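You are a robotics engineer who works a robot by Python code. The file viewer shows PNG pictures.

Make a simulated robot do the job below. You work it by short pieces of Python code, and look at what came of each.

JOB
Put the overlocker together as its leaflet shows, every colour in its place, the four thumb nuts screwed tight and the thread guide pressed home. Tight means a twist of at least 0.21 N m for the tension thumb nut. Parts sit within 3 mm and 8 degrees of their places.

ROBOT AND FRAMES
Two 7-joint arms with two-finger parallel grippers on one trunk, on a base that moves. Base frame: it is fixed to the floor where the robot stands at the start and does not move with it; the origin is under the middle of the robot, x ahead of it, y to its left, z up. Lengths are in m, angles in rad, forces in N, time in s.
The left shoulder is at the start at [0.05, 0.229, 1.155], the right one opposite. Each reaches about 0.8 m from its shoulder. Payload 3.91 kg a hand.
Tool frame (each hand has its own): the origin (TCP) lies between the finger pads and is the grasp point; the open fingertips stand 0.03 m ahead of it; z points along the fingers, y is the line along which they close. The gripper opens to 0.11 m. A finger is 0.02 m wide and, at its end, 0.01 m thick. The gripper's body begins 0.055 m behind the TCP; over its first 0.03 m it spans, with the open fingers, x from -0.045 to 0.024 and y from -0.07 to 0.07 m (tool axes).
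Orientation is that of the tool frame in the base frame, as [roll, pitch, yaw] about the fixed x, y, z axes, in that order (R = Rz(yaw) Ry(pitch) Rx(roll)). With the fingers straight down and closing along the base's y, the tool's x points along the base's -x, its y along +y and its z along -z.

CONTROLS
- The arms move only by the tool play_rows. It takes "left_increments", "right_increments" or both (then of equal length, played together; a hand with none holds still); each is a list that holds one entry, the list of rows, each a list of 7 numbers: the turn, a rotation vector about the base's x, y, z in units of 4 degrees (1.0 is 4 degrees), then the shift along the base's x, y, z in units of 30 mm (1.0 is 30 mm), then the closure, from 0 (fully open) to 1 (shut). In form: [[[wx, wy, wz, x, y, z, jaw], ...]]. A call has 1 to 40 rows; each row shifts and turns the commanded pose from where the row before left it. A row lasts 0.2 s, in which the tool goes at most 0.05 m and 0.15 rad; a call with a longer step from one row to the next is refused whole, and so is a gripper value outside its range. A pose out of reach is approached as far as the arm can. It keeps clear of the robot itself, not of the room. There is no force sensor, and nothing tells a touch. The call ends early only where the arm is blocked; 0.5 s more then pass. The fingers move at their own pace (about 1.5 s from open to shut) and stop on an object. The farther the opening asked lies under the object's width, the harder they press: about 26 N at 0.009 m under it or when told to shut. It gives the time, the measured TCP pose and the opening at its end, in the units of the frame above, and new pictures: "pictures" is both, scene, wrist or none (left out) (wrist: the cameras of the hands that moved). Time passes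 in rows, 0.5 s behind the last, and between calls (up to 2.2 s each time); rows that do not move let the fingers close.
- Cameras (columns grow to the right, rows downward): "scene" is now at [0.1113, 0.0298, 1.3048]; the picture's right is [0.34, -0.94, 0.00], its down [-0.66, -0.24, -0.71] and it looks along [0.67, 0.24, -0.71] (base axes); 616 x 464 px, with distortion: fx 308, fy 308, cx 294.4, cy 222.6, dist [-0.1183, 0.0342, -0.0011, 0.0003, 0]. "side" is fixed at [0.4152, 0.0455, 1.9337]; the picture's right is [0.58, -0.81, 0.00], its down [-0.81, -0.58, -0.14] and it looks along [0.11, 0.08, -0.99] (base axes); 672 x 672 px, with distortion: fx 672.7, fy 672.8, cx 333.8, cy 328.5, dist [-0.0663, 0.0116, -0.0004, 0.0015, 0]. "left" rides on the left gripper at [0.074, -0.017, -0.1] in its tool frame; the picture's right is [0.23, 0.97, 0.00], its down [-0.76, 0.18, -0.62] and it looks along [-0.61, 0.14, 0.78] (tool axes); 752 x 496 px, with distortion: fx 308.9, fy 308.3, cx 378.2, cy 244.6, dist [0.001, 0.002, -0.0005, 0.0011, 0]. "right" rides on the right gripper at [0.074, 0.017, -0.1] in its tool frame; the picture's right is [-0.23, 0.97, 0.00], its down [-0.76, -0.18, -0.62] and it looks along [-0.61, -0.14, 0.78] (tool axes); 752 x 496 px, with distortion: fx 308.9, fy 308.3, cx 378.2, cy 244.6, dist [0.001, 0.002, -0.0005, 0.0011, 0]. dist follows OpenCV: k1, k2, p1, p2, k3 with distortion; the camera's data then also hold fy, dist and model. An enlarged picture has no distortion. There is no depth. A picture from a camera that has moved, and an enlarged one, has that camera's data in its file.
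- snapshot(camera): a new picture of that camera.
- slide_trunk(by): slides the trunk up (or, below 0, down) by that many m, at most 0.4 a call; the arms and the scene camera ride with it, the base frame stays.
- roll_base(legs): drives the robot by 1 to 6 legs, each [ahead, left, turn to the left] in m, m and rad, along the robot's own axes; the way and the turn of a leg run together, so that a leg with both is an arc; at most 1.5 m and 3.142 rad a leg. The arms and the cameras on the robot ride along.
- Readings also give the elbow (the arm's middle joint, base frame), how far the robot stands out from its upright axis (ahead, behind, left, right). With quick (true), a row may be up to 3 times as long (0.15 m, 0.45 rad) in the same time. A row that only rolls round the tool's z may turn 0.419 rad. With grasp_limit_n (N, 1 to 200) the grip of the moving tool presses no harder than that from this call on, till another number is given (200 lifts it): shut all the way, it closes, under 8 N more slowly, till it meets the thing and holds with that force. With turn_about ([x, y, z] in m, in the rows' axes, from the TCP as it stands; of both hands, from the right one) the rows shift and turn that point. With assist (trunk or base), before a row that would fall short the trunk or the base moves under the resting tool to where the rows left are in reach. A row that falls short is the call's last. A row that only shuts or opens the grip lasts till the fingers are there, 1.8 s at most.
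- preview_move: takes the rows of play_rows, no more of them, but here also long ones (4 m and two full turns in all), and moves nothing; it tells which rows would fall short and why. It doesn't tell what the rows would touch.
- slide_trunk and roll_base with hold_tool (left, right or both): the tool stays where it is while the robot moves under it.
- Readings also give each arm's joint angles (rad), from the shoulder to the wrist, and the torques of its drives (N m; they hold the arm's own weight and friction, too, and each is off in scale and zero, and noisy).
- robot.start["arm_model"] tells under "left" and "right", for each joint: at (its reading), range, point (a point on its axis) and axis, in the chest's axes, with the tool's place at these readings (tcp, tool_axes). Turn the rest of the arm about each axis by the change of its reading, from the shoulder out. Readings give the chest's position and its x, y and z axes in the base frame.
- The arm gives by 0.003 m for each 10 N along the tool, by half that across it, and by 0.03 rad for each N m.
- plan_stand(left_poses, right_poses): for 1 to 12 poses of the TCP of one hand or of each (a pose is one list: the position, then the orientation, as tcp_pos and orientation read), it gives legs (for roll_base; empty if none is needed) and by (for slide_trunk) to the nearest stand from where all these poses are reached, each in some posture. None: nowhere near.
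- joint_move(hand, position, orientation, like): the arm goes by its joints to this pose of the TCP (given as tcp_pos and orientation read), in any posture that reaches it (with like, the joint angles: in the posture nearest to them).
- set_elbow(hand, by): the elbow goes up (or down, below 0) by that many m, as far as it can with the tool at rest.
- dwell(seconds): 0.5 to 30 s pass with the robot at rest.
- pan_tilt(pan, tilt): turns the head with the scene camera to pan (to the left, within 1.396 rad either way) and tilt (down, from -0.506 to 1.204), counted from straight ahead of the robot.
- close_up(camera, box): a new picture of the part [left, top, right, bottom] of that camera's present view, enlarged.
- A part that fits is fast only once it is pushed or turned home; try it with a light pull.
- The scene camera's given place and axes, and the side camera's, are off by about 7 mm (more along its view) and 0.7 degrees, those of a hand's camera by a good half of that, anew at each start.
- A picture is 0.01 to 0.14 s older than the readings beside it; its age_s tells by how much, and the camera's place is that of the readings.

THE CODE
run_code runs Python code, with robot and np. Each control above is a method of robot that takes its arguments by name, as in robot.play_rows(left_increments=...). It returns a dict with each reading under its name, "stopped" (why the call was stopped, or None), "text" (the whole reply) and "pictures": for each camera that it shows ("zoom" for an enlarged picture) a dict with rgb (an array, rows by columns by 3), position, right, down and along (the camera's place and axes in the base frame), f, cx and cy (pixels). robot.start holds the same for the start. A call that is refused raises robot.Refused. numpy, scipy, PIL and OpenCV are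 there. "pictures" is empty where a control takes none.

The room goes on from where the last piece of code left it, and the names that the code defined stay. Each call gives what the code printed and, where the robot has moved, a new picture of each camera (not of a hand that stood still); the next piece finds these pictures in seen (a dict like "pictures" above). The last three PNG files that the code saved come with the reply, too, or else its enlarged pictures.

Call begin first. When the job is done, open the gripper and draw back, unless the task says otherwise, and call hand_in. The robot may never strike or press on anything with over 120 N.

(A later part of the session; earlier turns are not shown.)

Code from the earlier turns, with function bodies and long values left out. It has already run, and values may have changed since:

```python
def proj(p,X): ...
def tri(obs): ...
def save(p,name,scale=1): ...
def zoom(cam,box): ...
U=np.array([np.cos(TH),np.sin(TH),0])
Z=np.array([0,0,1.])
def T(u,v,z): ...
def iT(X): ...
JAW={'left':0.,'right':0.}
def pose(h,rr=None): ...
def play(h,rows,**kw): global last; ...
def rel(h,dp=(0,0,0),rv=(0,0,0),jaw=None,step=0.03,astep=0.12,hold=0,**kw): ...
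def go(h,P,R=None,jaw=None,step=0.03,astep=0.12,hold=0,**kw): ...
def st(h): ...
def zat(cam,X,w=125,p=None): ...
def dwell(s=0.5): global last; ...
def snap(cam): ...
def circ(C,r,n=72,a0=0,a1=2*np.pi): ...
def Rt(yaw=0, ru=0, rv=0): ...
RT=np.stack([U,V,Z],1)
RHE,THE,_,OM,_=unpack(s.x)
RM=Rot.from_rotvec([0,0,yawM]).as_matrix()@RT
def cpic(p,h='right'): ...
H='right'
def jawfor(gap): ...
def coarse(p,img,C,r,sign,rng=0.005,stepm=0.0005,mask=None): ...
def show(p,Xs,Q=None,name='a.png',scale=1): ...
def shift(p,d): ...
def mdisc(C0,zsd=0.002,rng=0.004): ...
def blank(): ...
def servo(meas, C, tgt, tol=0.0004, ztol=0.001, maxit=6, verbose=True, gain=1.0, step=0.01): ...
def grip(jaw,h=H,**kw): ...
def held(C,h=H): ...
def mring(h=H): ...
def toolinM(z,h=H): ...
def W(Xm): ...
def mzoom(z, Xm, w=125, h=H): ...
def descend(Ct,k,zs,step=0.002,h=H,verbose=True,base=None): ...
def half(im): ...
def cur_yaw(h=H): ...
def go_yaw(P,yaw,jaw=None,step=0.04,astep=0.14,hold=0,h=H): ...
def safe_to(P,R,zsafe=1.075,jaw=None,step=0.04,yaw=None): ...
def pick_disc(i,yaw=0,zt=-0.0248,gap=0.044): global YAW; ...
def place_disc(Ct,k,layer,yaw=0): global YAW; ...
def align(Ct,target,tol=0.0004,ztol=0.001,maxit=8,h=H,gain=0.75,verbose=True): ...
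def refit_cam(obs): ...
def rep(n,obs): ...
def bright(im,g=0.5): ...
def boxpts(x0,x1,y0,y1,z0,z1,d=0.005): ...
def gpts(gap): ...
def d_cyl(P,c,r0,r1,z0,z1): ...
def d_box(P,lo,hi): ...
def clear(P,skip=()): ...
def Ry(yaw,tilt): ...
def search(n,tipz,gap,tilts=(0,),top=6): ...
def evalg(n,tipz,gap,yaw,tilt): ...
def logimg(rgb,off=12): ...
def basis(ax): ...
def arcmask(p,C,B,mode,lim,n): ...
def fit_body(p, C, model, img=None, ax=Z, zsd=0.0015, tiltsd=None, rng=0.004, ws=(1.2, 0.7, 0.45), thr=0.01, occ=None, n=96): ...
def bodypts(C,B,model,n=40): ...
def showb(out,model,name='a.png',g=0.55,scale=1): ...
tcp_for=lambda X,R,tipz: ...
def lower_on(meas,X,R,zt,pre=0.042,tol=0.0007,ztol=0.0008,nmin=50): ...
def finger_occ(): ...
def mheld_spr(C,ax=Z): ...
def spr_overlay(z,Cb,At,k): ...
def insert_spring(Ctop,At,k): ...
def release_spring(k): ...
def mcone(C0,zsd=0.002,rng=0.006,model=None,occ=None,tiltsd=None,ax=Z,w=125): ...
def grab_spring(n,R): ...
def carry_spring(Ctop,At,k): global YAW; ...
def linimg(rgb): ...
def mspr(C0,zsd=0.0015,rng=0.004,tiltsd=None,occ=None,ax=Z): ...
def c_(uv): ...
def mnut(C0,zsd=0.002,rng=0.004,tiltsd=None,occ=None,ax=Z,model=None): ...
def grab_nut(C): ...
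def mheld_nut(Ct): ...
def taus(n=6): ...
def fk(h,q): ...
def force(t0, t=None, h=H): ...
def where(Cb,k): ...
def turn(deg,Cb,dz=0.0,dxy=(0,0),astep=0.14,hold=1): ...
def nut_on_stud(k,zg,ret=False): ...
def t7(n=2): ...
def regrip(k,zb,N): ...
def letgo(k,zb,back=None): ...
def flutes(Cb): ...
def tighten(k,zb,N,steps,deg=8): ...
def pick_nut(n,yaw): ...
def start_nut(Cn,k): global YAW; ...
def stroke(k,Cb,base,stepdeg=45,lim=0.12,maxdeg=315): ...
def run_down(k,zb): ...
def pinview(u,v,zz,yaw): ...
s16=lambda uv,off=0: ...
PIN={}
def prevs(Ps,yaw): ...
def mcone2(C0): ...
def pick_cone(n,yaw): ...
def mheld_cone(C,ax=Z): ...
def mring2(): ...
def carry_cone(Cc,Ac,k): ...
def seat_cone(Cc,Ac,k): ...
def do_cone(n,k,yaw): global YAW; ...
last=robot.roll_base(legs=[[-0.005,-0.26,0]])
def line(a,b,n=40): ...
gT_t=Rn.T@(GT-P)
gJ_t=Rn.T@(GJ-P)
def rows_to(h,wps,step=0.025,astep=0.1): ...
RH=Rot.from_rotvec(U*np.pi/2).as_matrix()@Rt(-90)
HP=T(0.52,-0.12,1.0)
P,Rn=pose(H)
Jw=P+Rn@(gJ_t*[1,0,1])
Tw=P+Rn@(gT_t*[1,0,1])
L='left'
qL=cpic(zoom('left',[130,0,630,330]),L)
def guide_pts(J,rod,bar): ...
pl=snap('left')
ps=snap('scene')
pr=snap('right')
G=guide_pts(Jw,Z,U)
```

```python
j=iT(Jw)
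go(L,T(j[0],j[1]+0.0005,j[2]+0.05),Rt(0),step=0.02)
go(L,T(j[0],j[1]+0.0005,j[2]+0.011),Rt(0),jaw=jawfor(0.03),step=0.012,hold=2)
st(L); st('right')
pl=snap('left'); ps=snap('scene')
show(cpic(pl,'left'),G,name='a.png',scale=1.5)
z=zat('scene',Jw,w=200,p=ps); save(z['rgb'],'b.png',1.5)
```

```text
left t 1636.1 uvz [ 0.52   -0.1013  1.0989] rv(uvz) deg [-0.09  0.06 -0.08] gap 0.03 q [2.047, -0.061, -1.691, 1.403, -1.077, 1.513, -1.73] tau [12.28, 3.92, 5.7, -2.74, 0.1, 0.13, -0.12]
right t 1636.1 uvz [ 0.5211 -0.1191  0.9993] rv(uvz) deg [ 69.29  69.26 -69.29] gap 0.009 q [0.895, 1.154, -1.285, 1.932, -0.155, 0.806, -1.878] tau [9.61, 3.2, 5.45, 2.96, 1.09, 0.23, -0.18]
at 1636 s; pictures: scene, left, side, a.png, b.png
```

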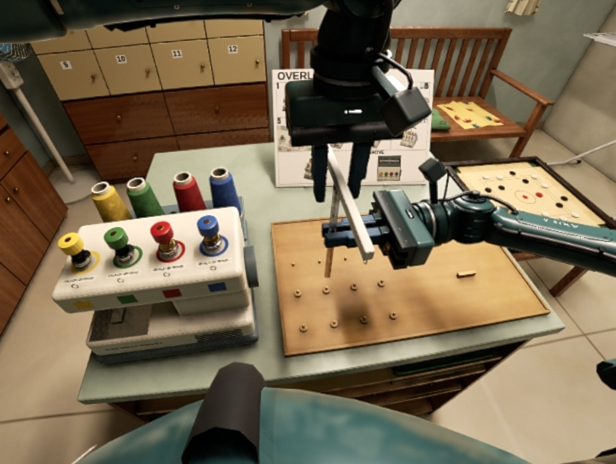

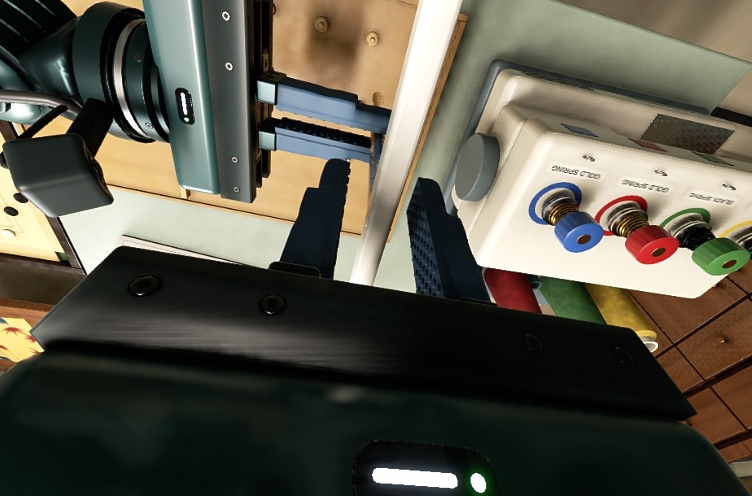

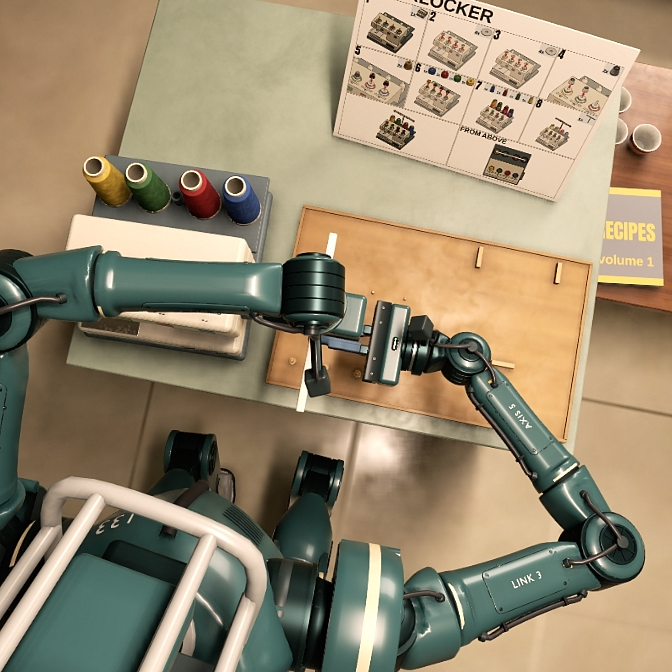

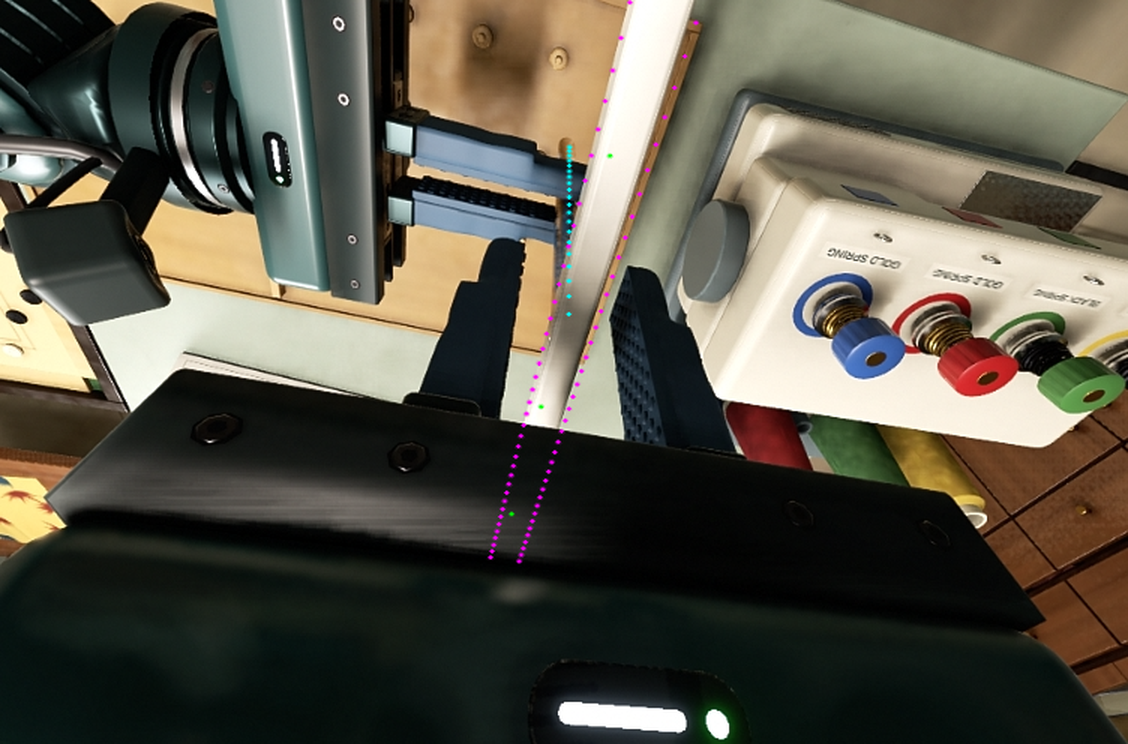

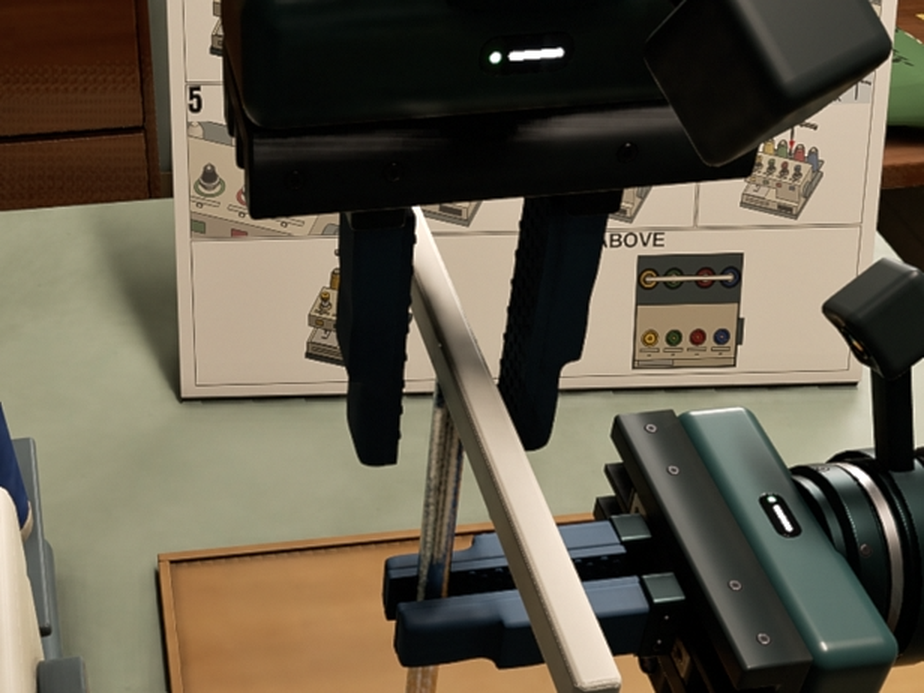

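```python
grip(1.0,h=L,grasp_limit_n=10); rel(L,hold=4); st(L)
grip(1.0,h=L,grasp_limit_n=200); rel(L,hold=4); st(L); st('right')
pl=snap('left'); ps=snap('scene')
show(cpic(pl,'left'),G,name='a.png',scale=1.5)
z=zat('scene',Jw,w=200,p=ps); save(z['rgb'],'b.png',1.5)
```

```text
left t 1639.0 uvz [ 0.5213 -0.1001  1.0999] rv(uvz) deg [-0.26 -0.06 -0.14] gap 0.0098 q [2.047, -0.061, -1.689, 1.4, -1.077, 1.513, -1.731] tau [12.52, 3.89, 5.2, -2.25, 0.07, 0.26, -0.14]
left t 1640.7 uvz [ 0.5212 -0.1005  1.0999] rv(uvz) deg [-0.03 -0.11 -0.14] gap 0.0098 q [2.047, -0.066, -1.691, 1.396, -1.077, 1.517, -1.733] tau [12.62, 3.31, 5.01, -2.46, -0.04, 0.34, -0.14]
right t 1640.7 uvz [ 0.5211 -0.119   0.9992] rv(uvz) deg [ 69.38  69.28 -69.2 ] gap 0.009 q [0.894, 1.154, -1.283, 1.93, -0.152, 0.806, -1.881] tau [9.86, 3.37, 5.28, 2.88, 1.03, 0.26, -0.17]
at 1641 s; pictures: scene, right, left, side, a.png, b.png
```

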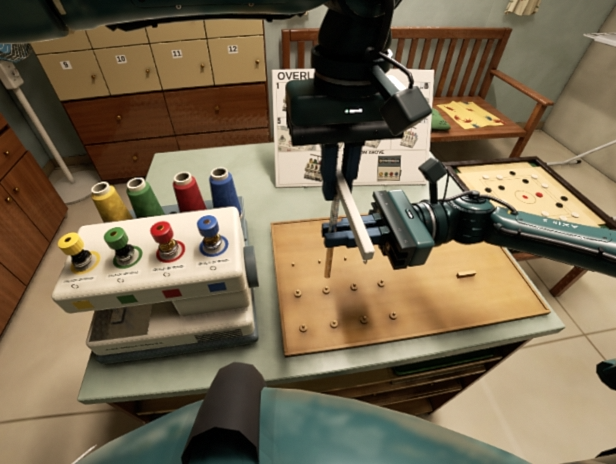

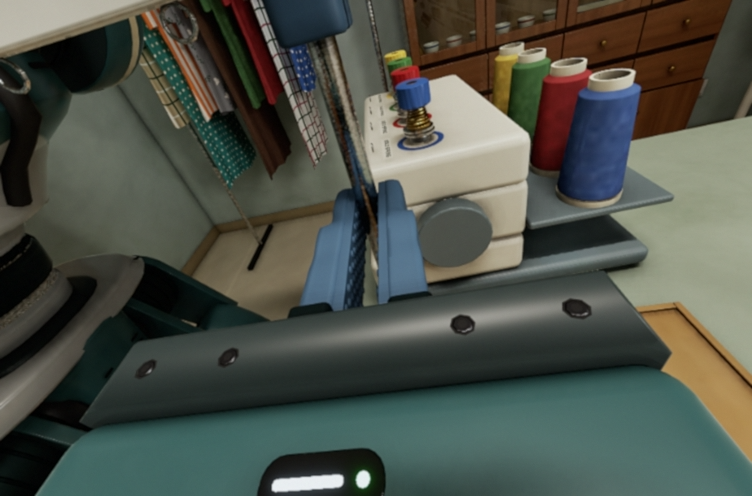

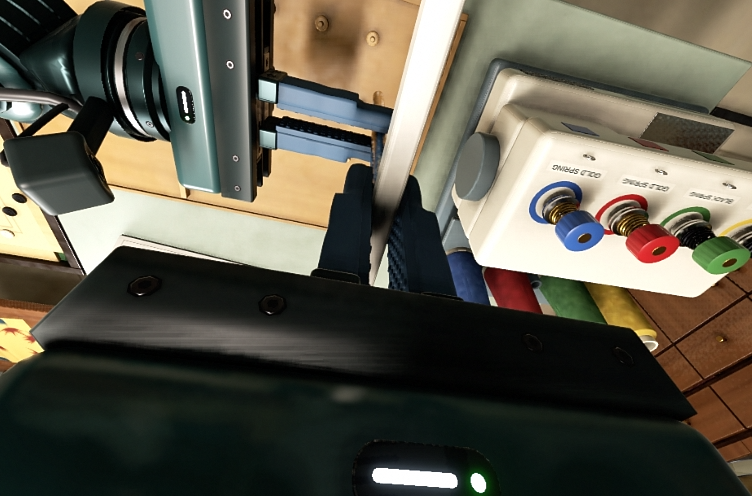

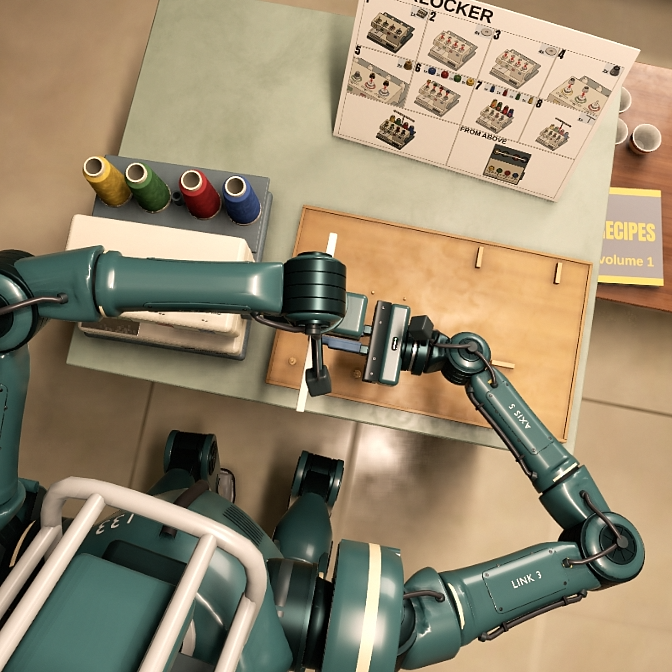

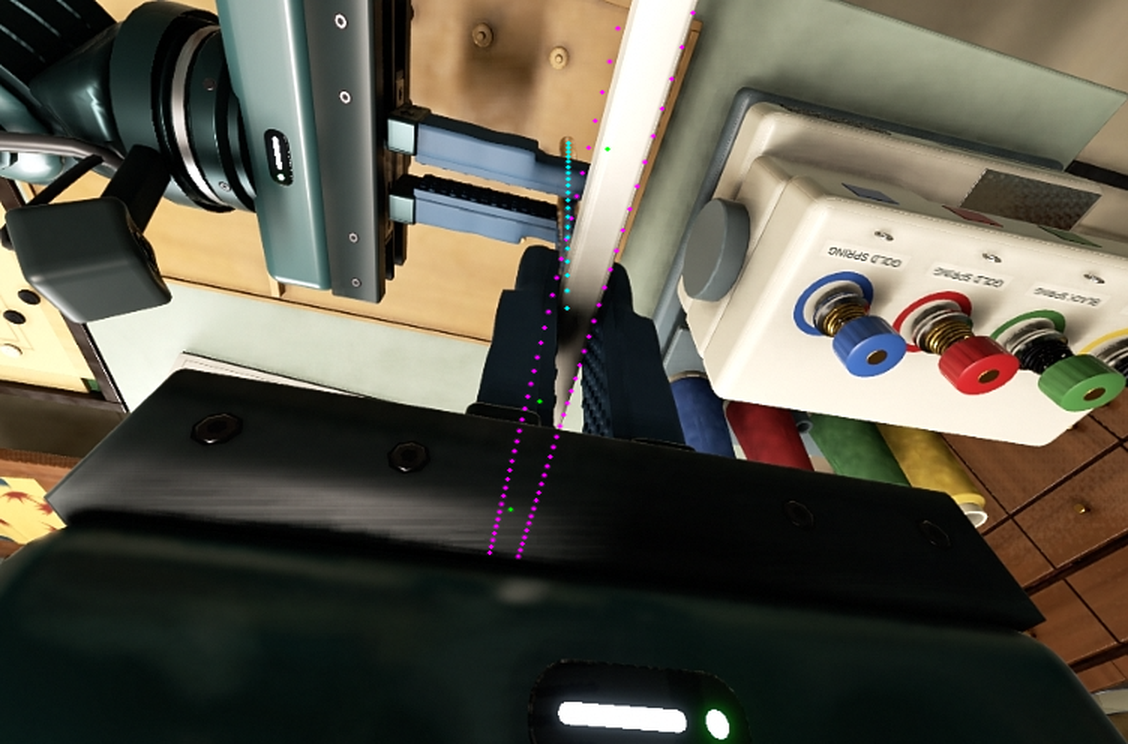

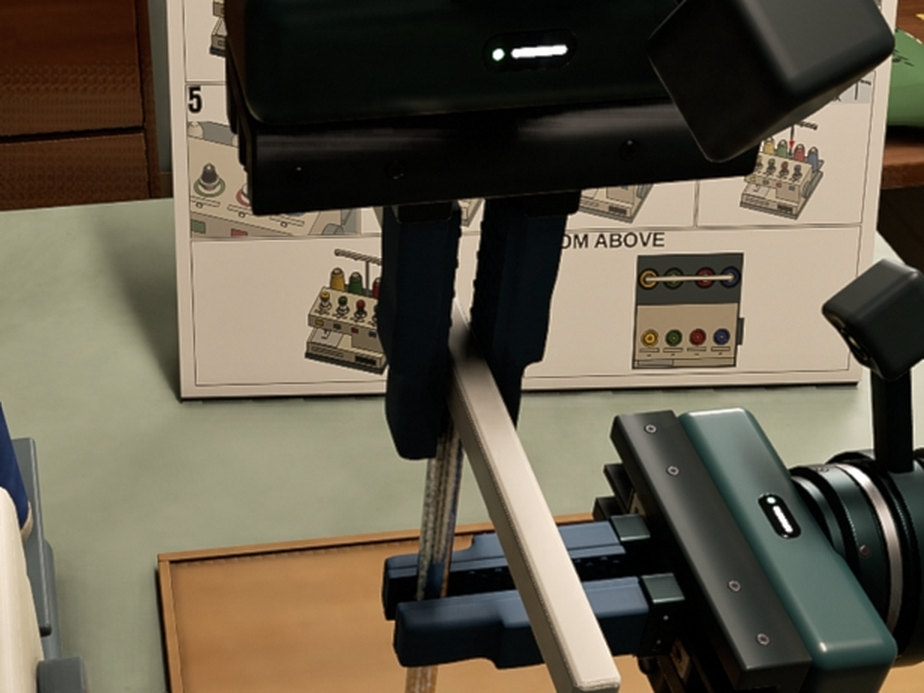

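```python
grip(jawfor(0.04),h='right'); rel('right',hold=2)
rel('right',T(0,-0.07,0),step=0.015)
rel('right',T(0,-0.03,-0.01),step=0.015,hold=2)
st('right'); st(L)
pl=snap('left'); pr=snap('right')
show(cpic(pl,'left'),G,name='a.png',scale=1.5)
show(cpic(pr,'right'),G,name='b.png',scale=1.5)
```

```text
right t 1644.7 uvz [ 0.521  -0.2204  0.9894] rv(uvz) deg [ 69.42  69.25 -69.24] gap 0.0398 q [0.815, 1.311, -1.229, 1.772, -0.089, 1.117, -1.957] tau [8.55, 5.0, 5.3, 2.24, 1.11, 0.35, -0.09]
left t 1644.7 uvz [ 0.5213 -0.1003  1.0996] rv(uvz) deg [ 0.32 -0.06 -0.08] gap 0.0098 q [2.047, -0.068, -1.691, 1.395, -1.077, 1.52, -1.733] tau [12.76, 3.59, 5.4, -2.49, 0.06, 0.15, -0.13]
at 1645 s; pictures: scene, right, side, a.png, b.png
```

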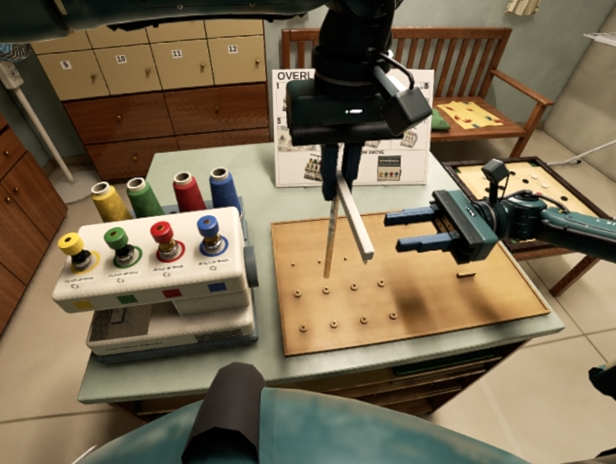

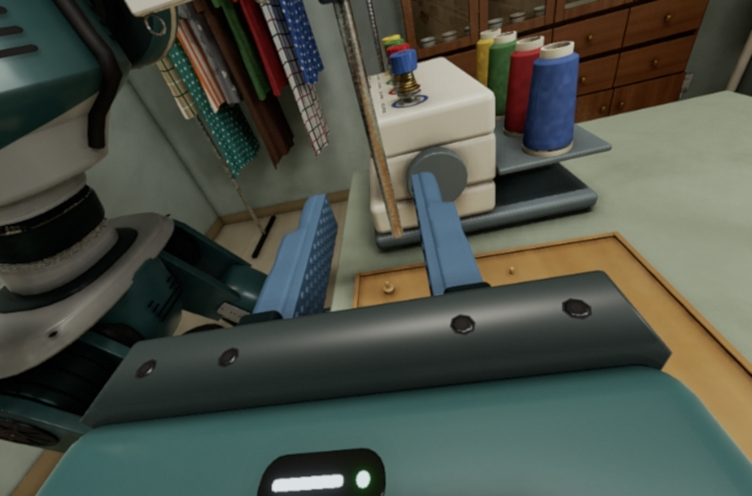

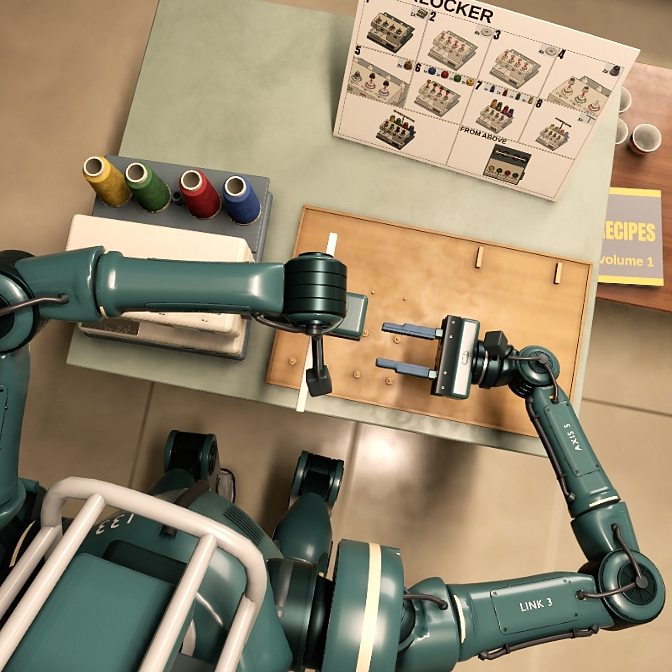

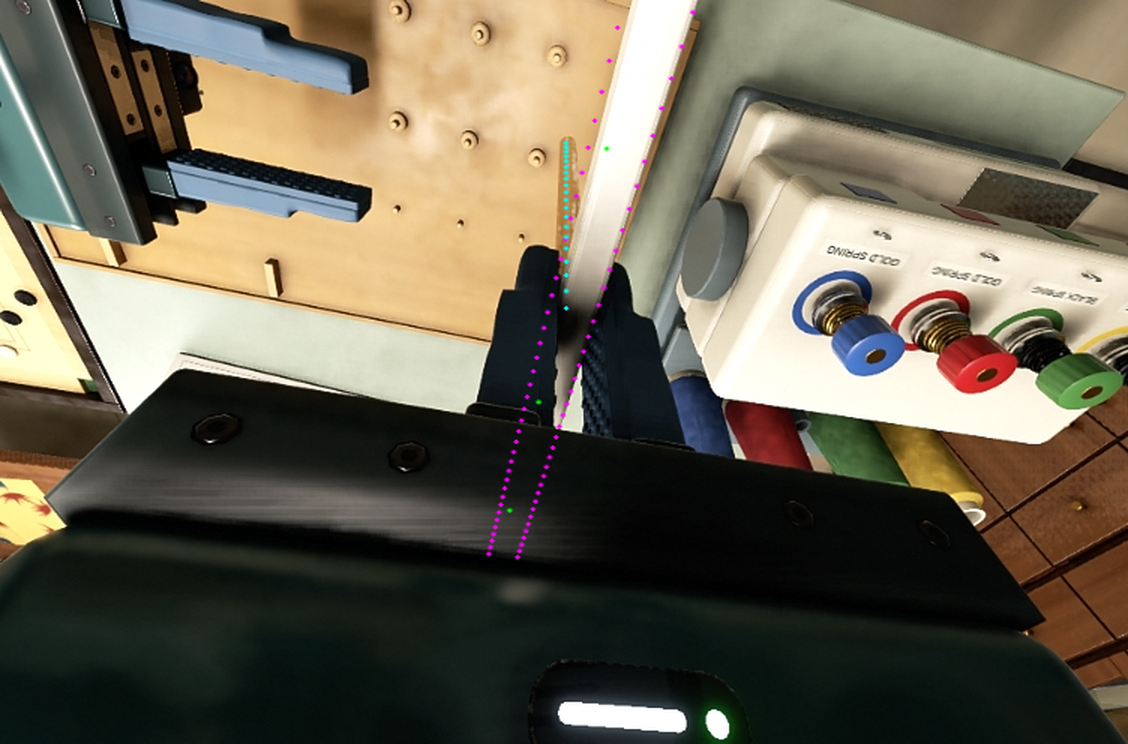

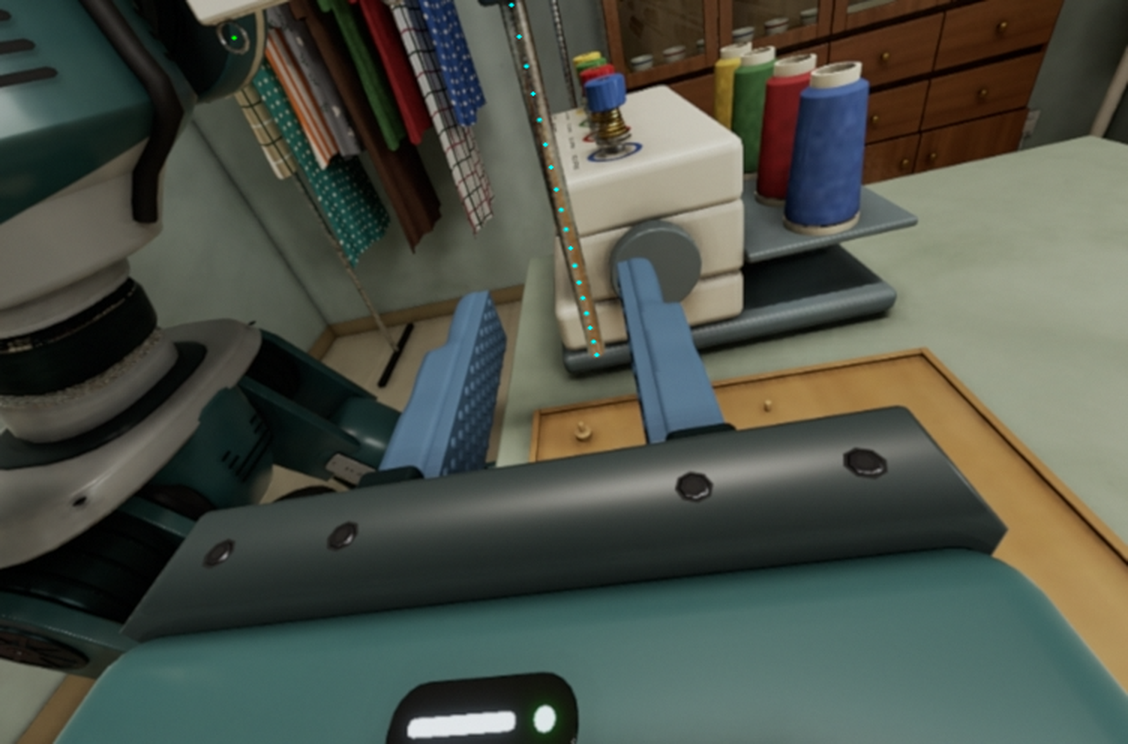

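```python
zl=cpic(zat('left',Tw,w=125,p=cpic(pl,'left')),'left'); zr=cpic(zat('right',Tw,w=125,p=cpic(pr,'right')),'right')
def rodc(Tp,ax=Z):
    return [circ(Tp+ax*0.001,0.005) ,line(Tp,Tp+ax*0.06,7)]
show(zl,rodc(Tw),name='a.png',scale=1.5); show(zr,rodc(Tw),name='b.png',scale=1.5)
print(proj(zl,Tw),proj(zr,Tw),zl['rgb'].shape)
```

```text
[[377.0212 251.0835]] [[378.6028 250.9464]] (497, 752, 3)
at 1645 s; pictures: a.png, b.png
```

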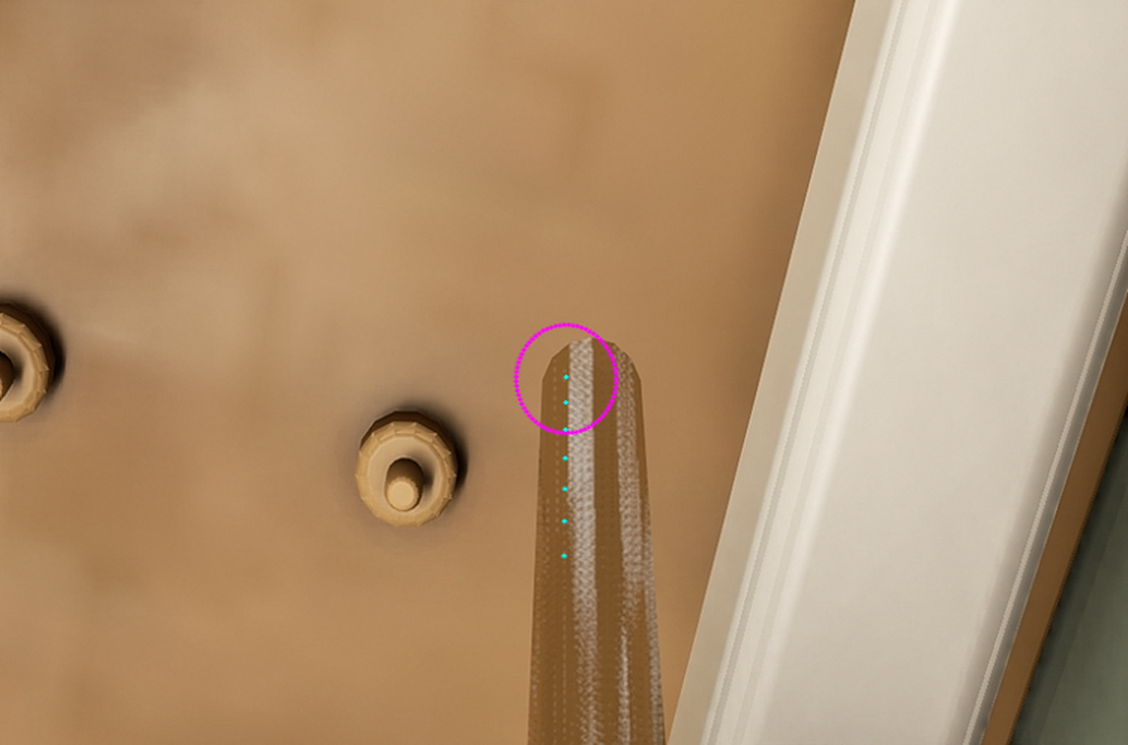

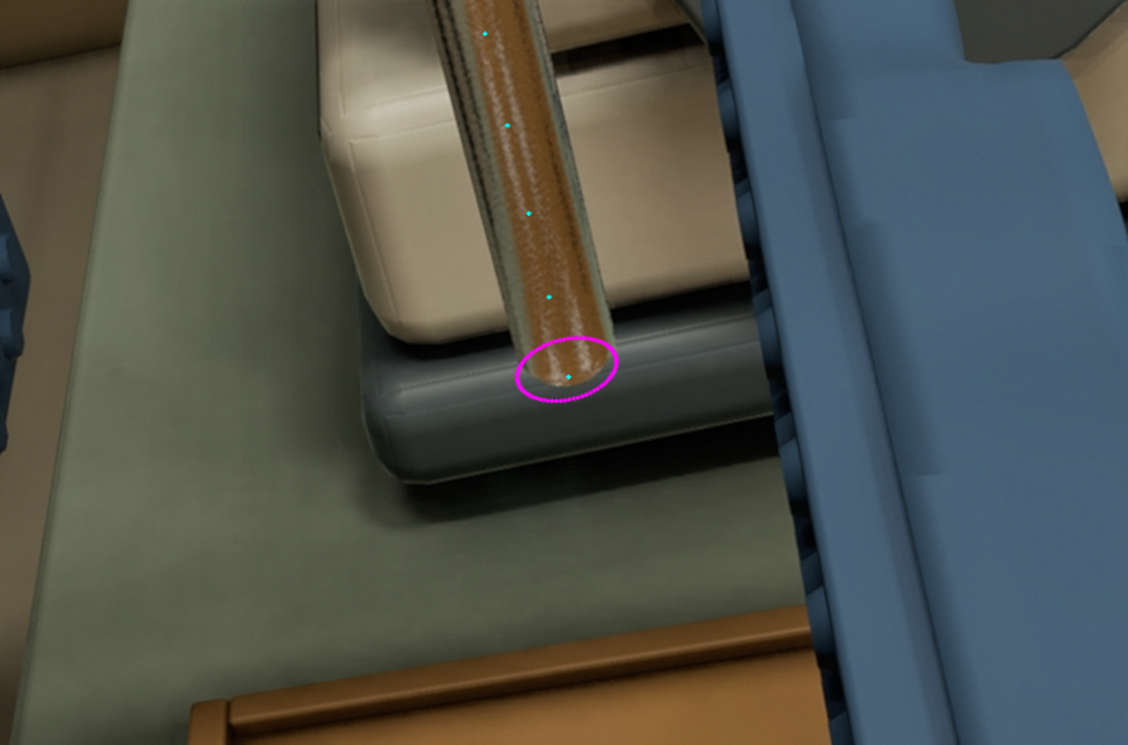

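```python
Te,res=tri([(zl,(591/1.5-0.17,391/1.5-0.17)),(zr,(564/1.5-0.17,353/1.5-0.17))]); print(iT(Te),res)
P,R=pose(L); Te_t=R.T@(Te-P); print('end circle in left tool',Te_t, 'J',R.T@(Jw-P))
S=W(np.array(PIN['s'])); print('socket',iT(S))
yawM=np.degrees(0.0323)
for yw in (90+yawM,-90+yawM):
  for zt in (1.24,1.17,1.10,1.07):
    Pt=S.copy(); Pt[2]=zt
    p0,R0=pose(L)
    rows=rows_to(L,[(p0+Z*0.14,Rt(0)),(p0+Z*0.14,Rt(yw/2)),(np.r_[S[:2],1.24],Rt(yw)),(Pt,Rt(yw))],step=0.045,astep=0.14)
    print(yw,zt,len(rows),robot.preview_move(left_increments=[rows])['text'][:600])
```

```text
[ 0.5215 -0.1     0.9001] [0.0003, 0.0003]
end circle in left tool [-0.     -0.0008  0.1995] J [ 0.0003 -0.0013  0.0119]
socket [0.7093 0.1667 0.8991]
91.85065367827256 1.24 19 every row is in reach
91.85065367827256 1.17 20 every row is in reach
91.85065367827256 1.1 22 every row is in reach
91.85065367827256 1.07 22 every row is in reach
-88.14934632172744 1.24 19 left hand would fall short: row 13, 14, 15, 16, 17, 18 (row 13: joint 6, 7 at its end (1 is at the shoulder); short by 0.015 m and 0.035 rad; another posture of the arm reaches the last pose; with assist the robot looks for a place from which the rows are in reach)
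-88.14934632172744 1.17 20 left hand would fall short: row 13, 14, 15, 16, 17, 18 (row 13: joint 6, 7 at its end (1 is at the shoulder); short by 0.015 m and 0.035 rad; another posture of the arm reaches the last pose; with assist the robot looks for a place from which the rows are in reach)
-88.14934632172744 1.1 22 left hand would fall short: row 13, 14, 15, 16, 17, 18 (row 13: joint 6, 7 at its end (1 is at the shoulder); short by 0.015 m and 0.035 rad; another posture of the arm reaches the last pose; with assist the robot looks for a place from which the rows are in reach)
-88.14934632172744 1.07 22 left hand would fall short: row 13, 14, 15, 16, 17, 18 (row 13: joint 6, 7 at its end (1 is at the shoulder); short by 0.015 m and 0.035 rad; another posture of the arm reaches the last pose; with assist the robot looks for a place from which the rows are in reach)
at 1645 s; pictures: scene, side
```

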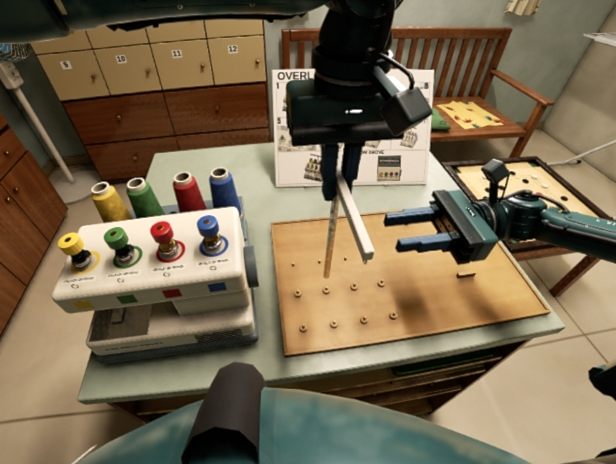

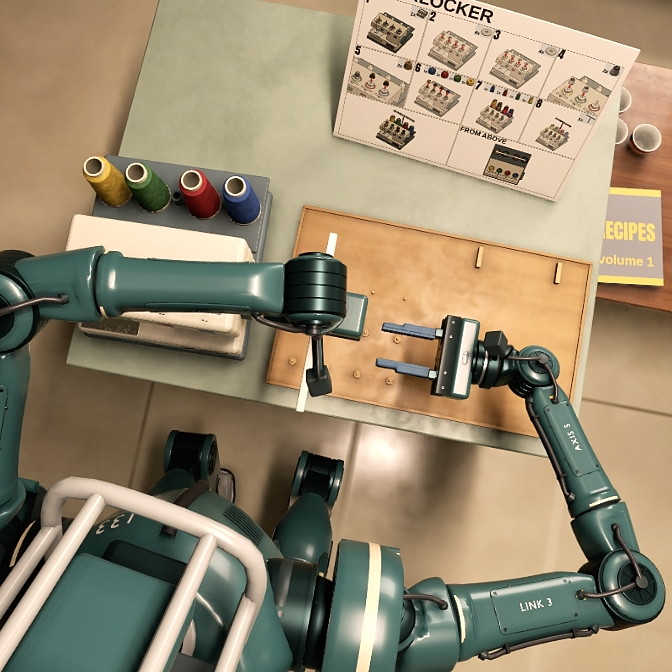

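```python
p0,R0=pose(L); YW=90+yawM
rel('right',T(0,-0.05,0),step=0.025)
go(L,np.r_[p0[:2],1.25],Rt(0),step=0.02)
go(L,T(0.60,-0.08,1.25),Rt(YW/2),step=0.02,astep=0.08)
go(L,T(0.66,-0.04,1.25),Rt(YW),step=0.02,astep=0.08,hold=2)
st(L)
```

```text
left t 1651.9 uvz [ 0.6412 -0.0539  1.2495] rv(uvz) deg [ 0.03  0.02 76.41] gap 0.0098 q [2.15, -0.38, -1.789, 0.227, -1.009, 1.993, -1.147] tau [14.89, 5.66, 1.23, -2.24, -0.02, 0.1, -0.03]
at 1652 s; pictures: scene, right, left, side
```

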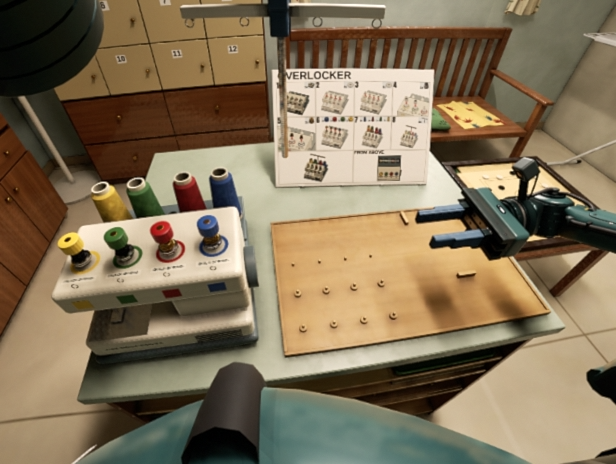

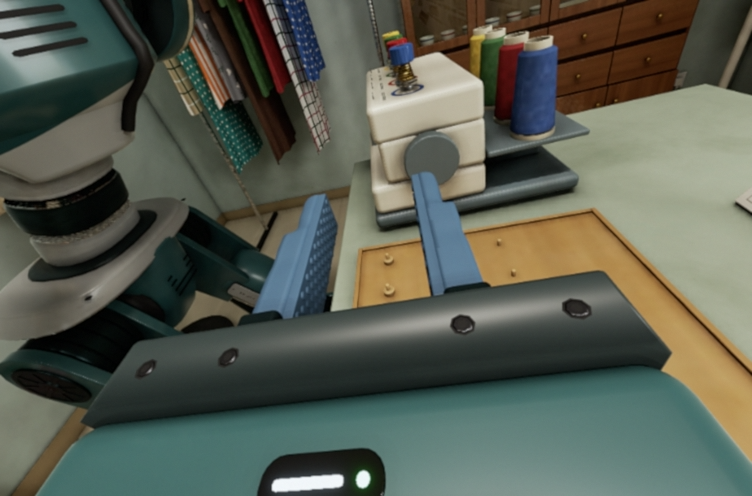

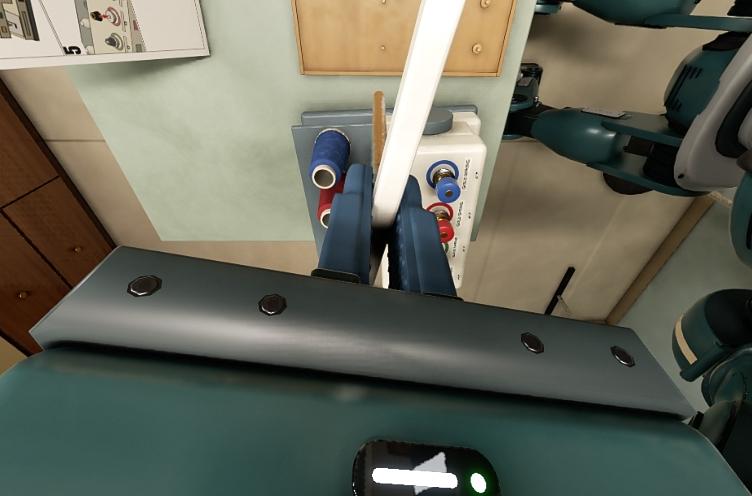

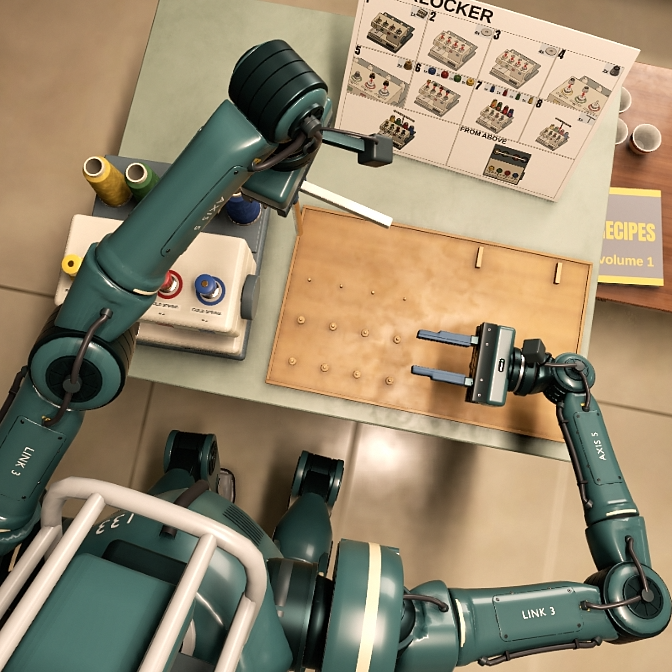

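```python
print(last['text'][:500])
go(L,T(0.62,-0.03,1.24),Rt(76),step=0.02,astep=0.08)
last=robot.slide_trunk(by=0.11,hold_tool='left'); print(last['stopped'],last['trunk travel left (down, up)']); st(L); st('right')
for zt in (1.24,1.17,1.10,1.06):
    Pt=S.copy(); Pt[2]=zt
    rows=rows_to(L,[(T(0.64,0.05,1.24),Rt(YW)),(np.r_[S[:2],1.24],Rt(YW)),(Pt,Rt(YW))],step=0.045,astep=0.14)
    print(zt,len(rows),robot.preview_move(left_increments=[rows])['text'][:600])
```

```text
time: 1651.9
left_tcp_pos: [0.6042, 0.2213, 1.2495]
left_orientation: [3.141, 0.0, -1.373]
left_finger_gap: 0.0098
left_joint angles: [2.15, -0.38, -1.789, 0.227, -1.009, 1.993, -1.147]
left_joint torques: [14.89, 5.66, 1.23, -2.24, -0.02, 0.1, -0.03]
left_elbow: [0.3383, 0.2669, 1.309]
left hand out of reach, approached as far as the arm can: row 8 (row 8: the arm would meet the robot's body; short by 0.007 m and 0.087 rad)
right_tcp_pos: [0.5855, -0.0267, 0.9896]
right_orientation: [0.668, -1.
None [-0.487, 0.016]
left t 1655.0 uvz [ 0.6219 -0.0294  1.2373] rv(uvz) deg [ 0.01 -0.07 76.35] gap 0.0098 q [2.096, 0.017, -1.854, 1.126, -0.984, 1.576, -0.785] tau [15.14, 2.76, 5.02, -3.37, 0.16, 0.2, -0.16]
right t 1655.0 uvz [ 0.5199 -0.2704  1.0971] rv(uvz) deg [ 69.37  69.26 -69.3 ] gap 0.0398 q [0.836, 1.37, -1.255, 1.663, -0.059, 1.278, -1.981] tau [8.78, 6.12, 5.46, 2.1, 1.28, 0.24, -0.11]
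1.24 7 every row is in reach
1.17 8 every row is in reach
1.1 10 every row is in reach
1.06 10 every row is in reach
at 1655 s; pictures: scene, right, left, side
```

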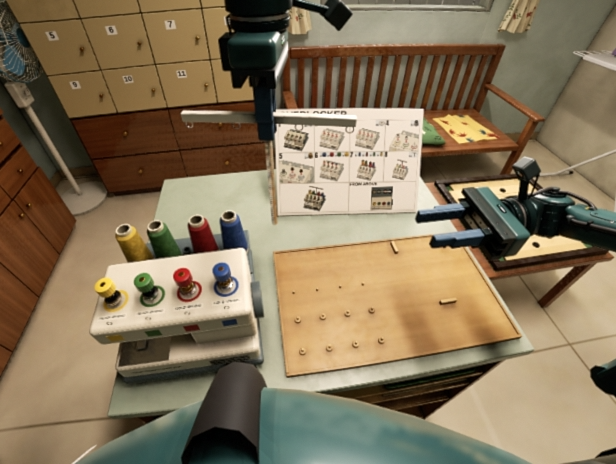

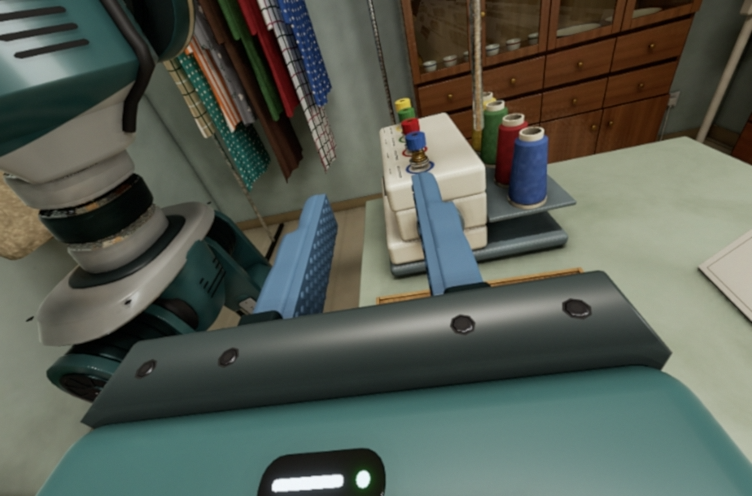

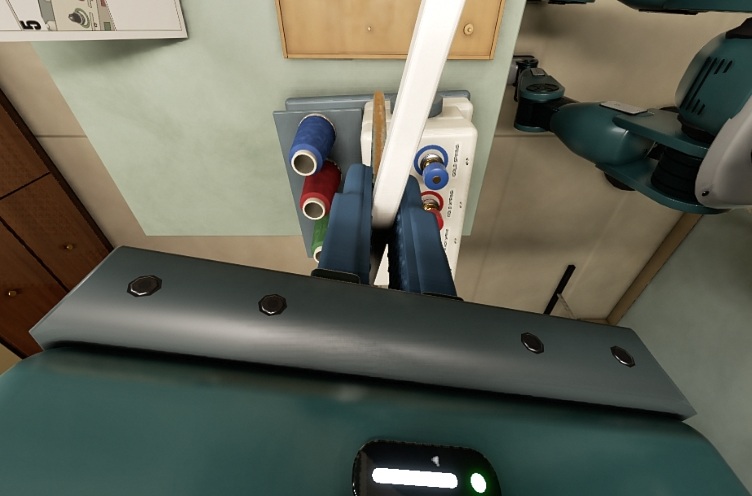

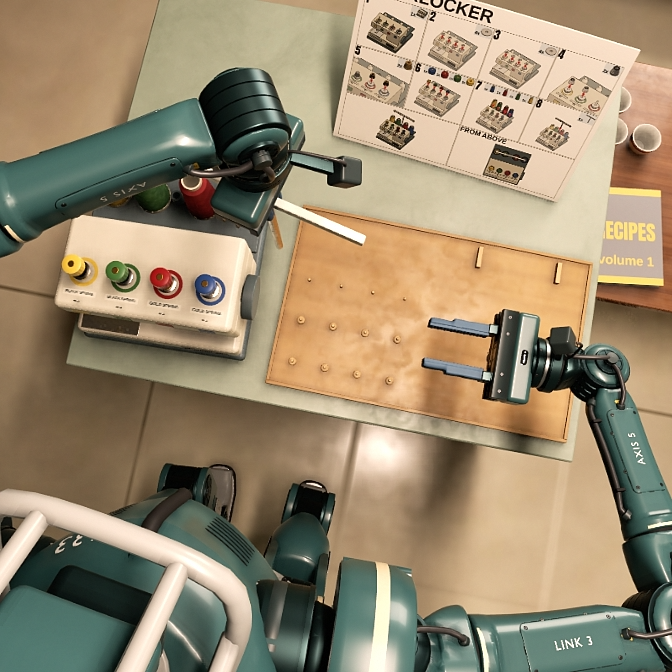

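```python
RG=Rt(YW)
def tcp_for(Xtip,R=None):
    R=RG if R is None else R
    return Xtip-R@Te_t
go(L,T(0.645,0.05,1.24),RG,step=0.02,astep=0.08)
go(L,tcp_for(np.r_[S[:2],1.03]),RG,step=0.02,hold=3)
st(L)
pl=cpic(snap('left'),'left'); P,R=pose(L); tip=P+R@Te_t
print('tip in M',RM.T@(tip-OM))
def mach_pts():
    o=[np.concatenate([circ(S,0.0062,36),circ(S,0.009,48)])]
    o.append(np.concatenate([circ(W(np.array([0.1561,y,0.021])),0.015,60) for y in(-0.108,-0.042,0.042,0.108)]))
    return o
show(pl,mach_pts()+[circ(tip,0.005,24)],name='a.png',scale=1.5)
z=cpic(zat('left',(S+tip)/2,w=160,p=pl),'left'); show(z,mach_pts()+[circ(tip,0.005,24)],name='b.png',scale=1.5)
```

```text
left t 1658.5 uvz [0.7108 0.1645 1.2272] rv(uvz) deg [-0.11  0.34 91.99] gap 0.0098 q [2.026, 0.33, -1.957, 0.99, -1.086, 1.625, -0.956] tau [15.58, 0.28, 5.24, -2.47, 0.19, 0.1, -0.22]
tip in M [ 0.1579 -0.0033  0.0621]
at 1659 s; pictures: scene, right, left, side, a.png, b.png
```

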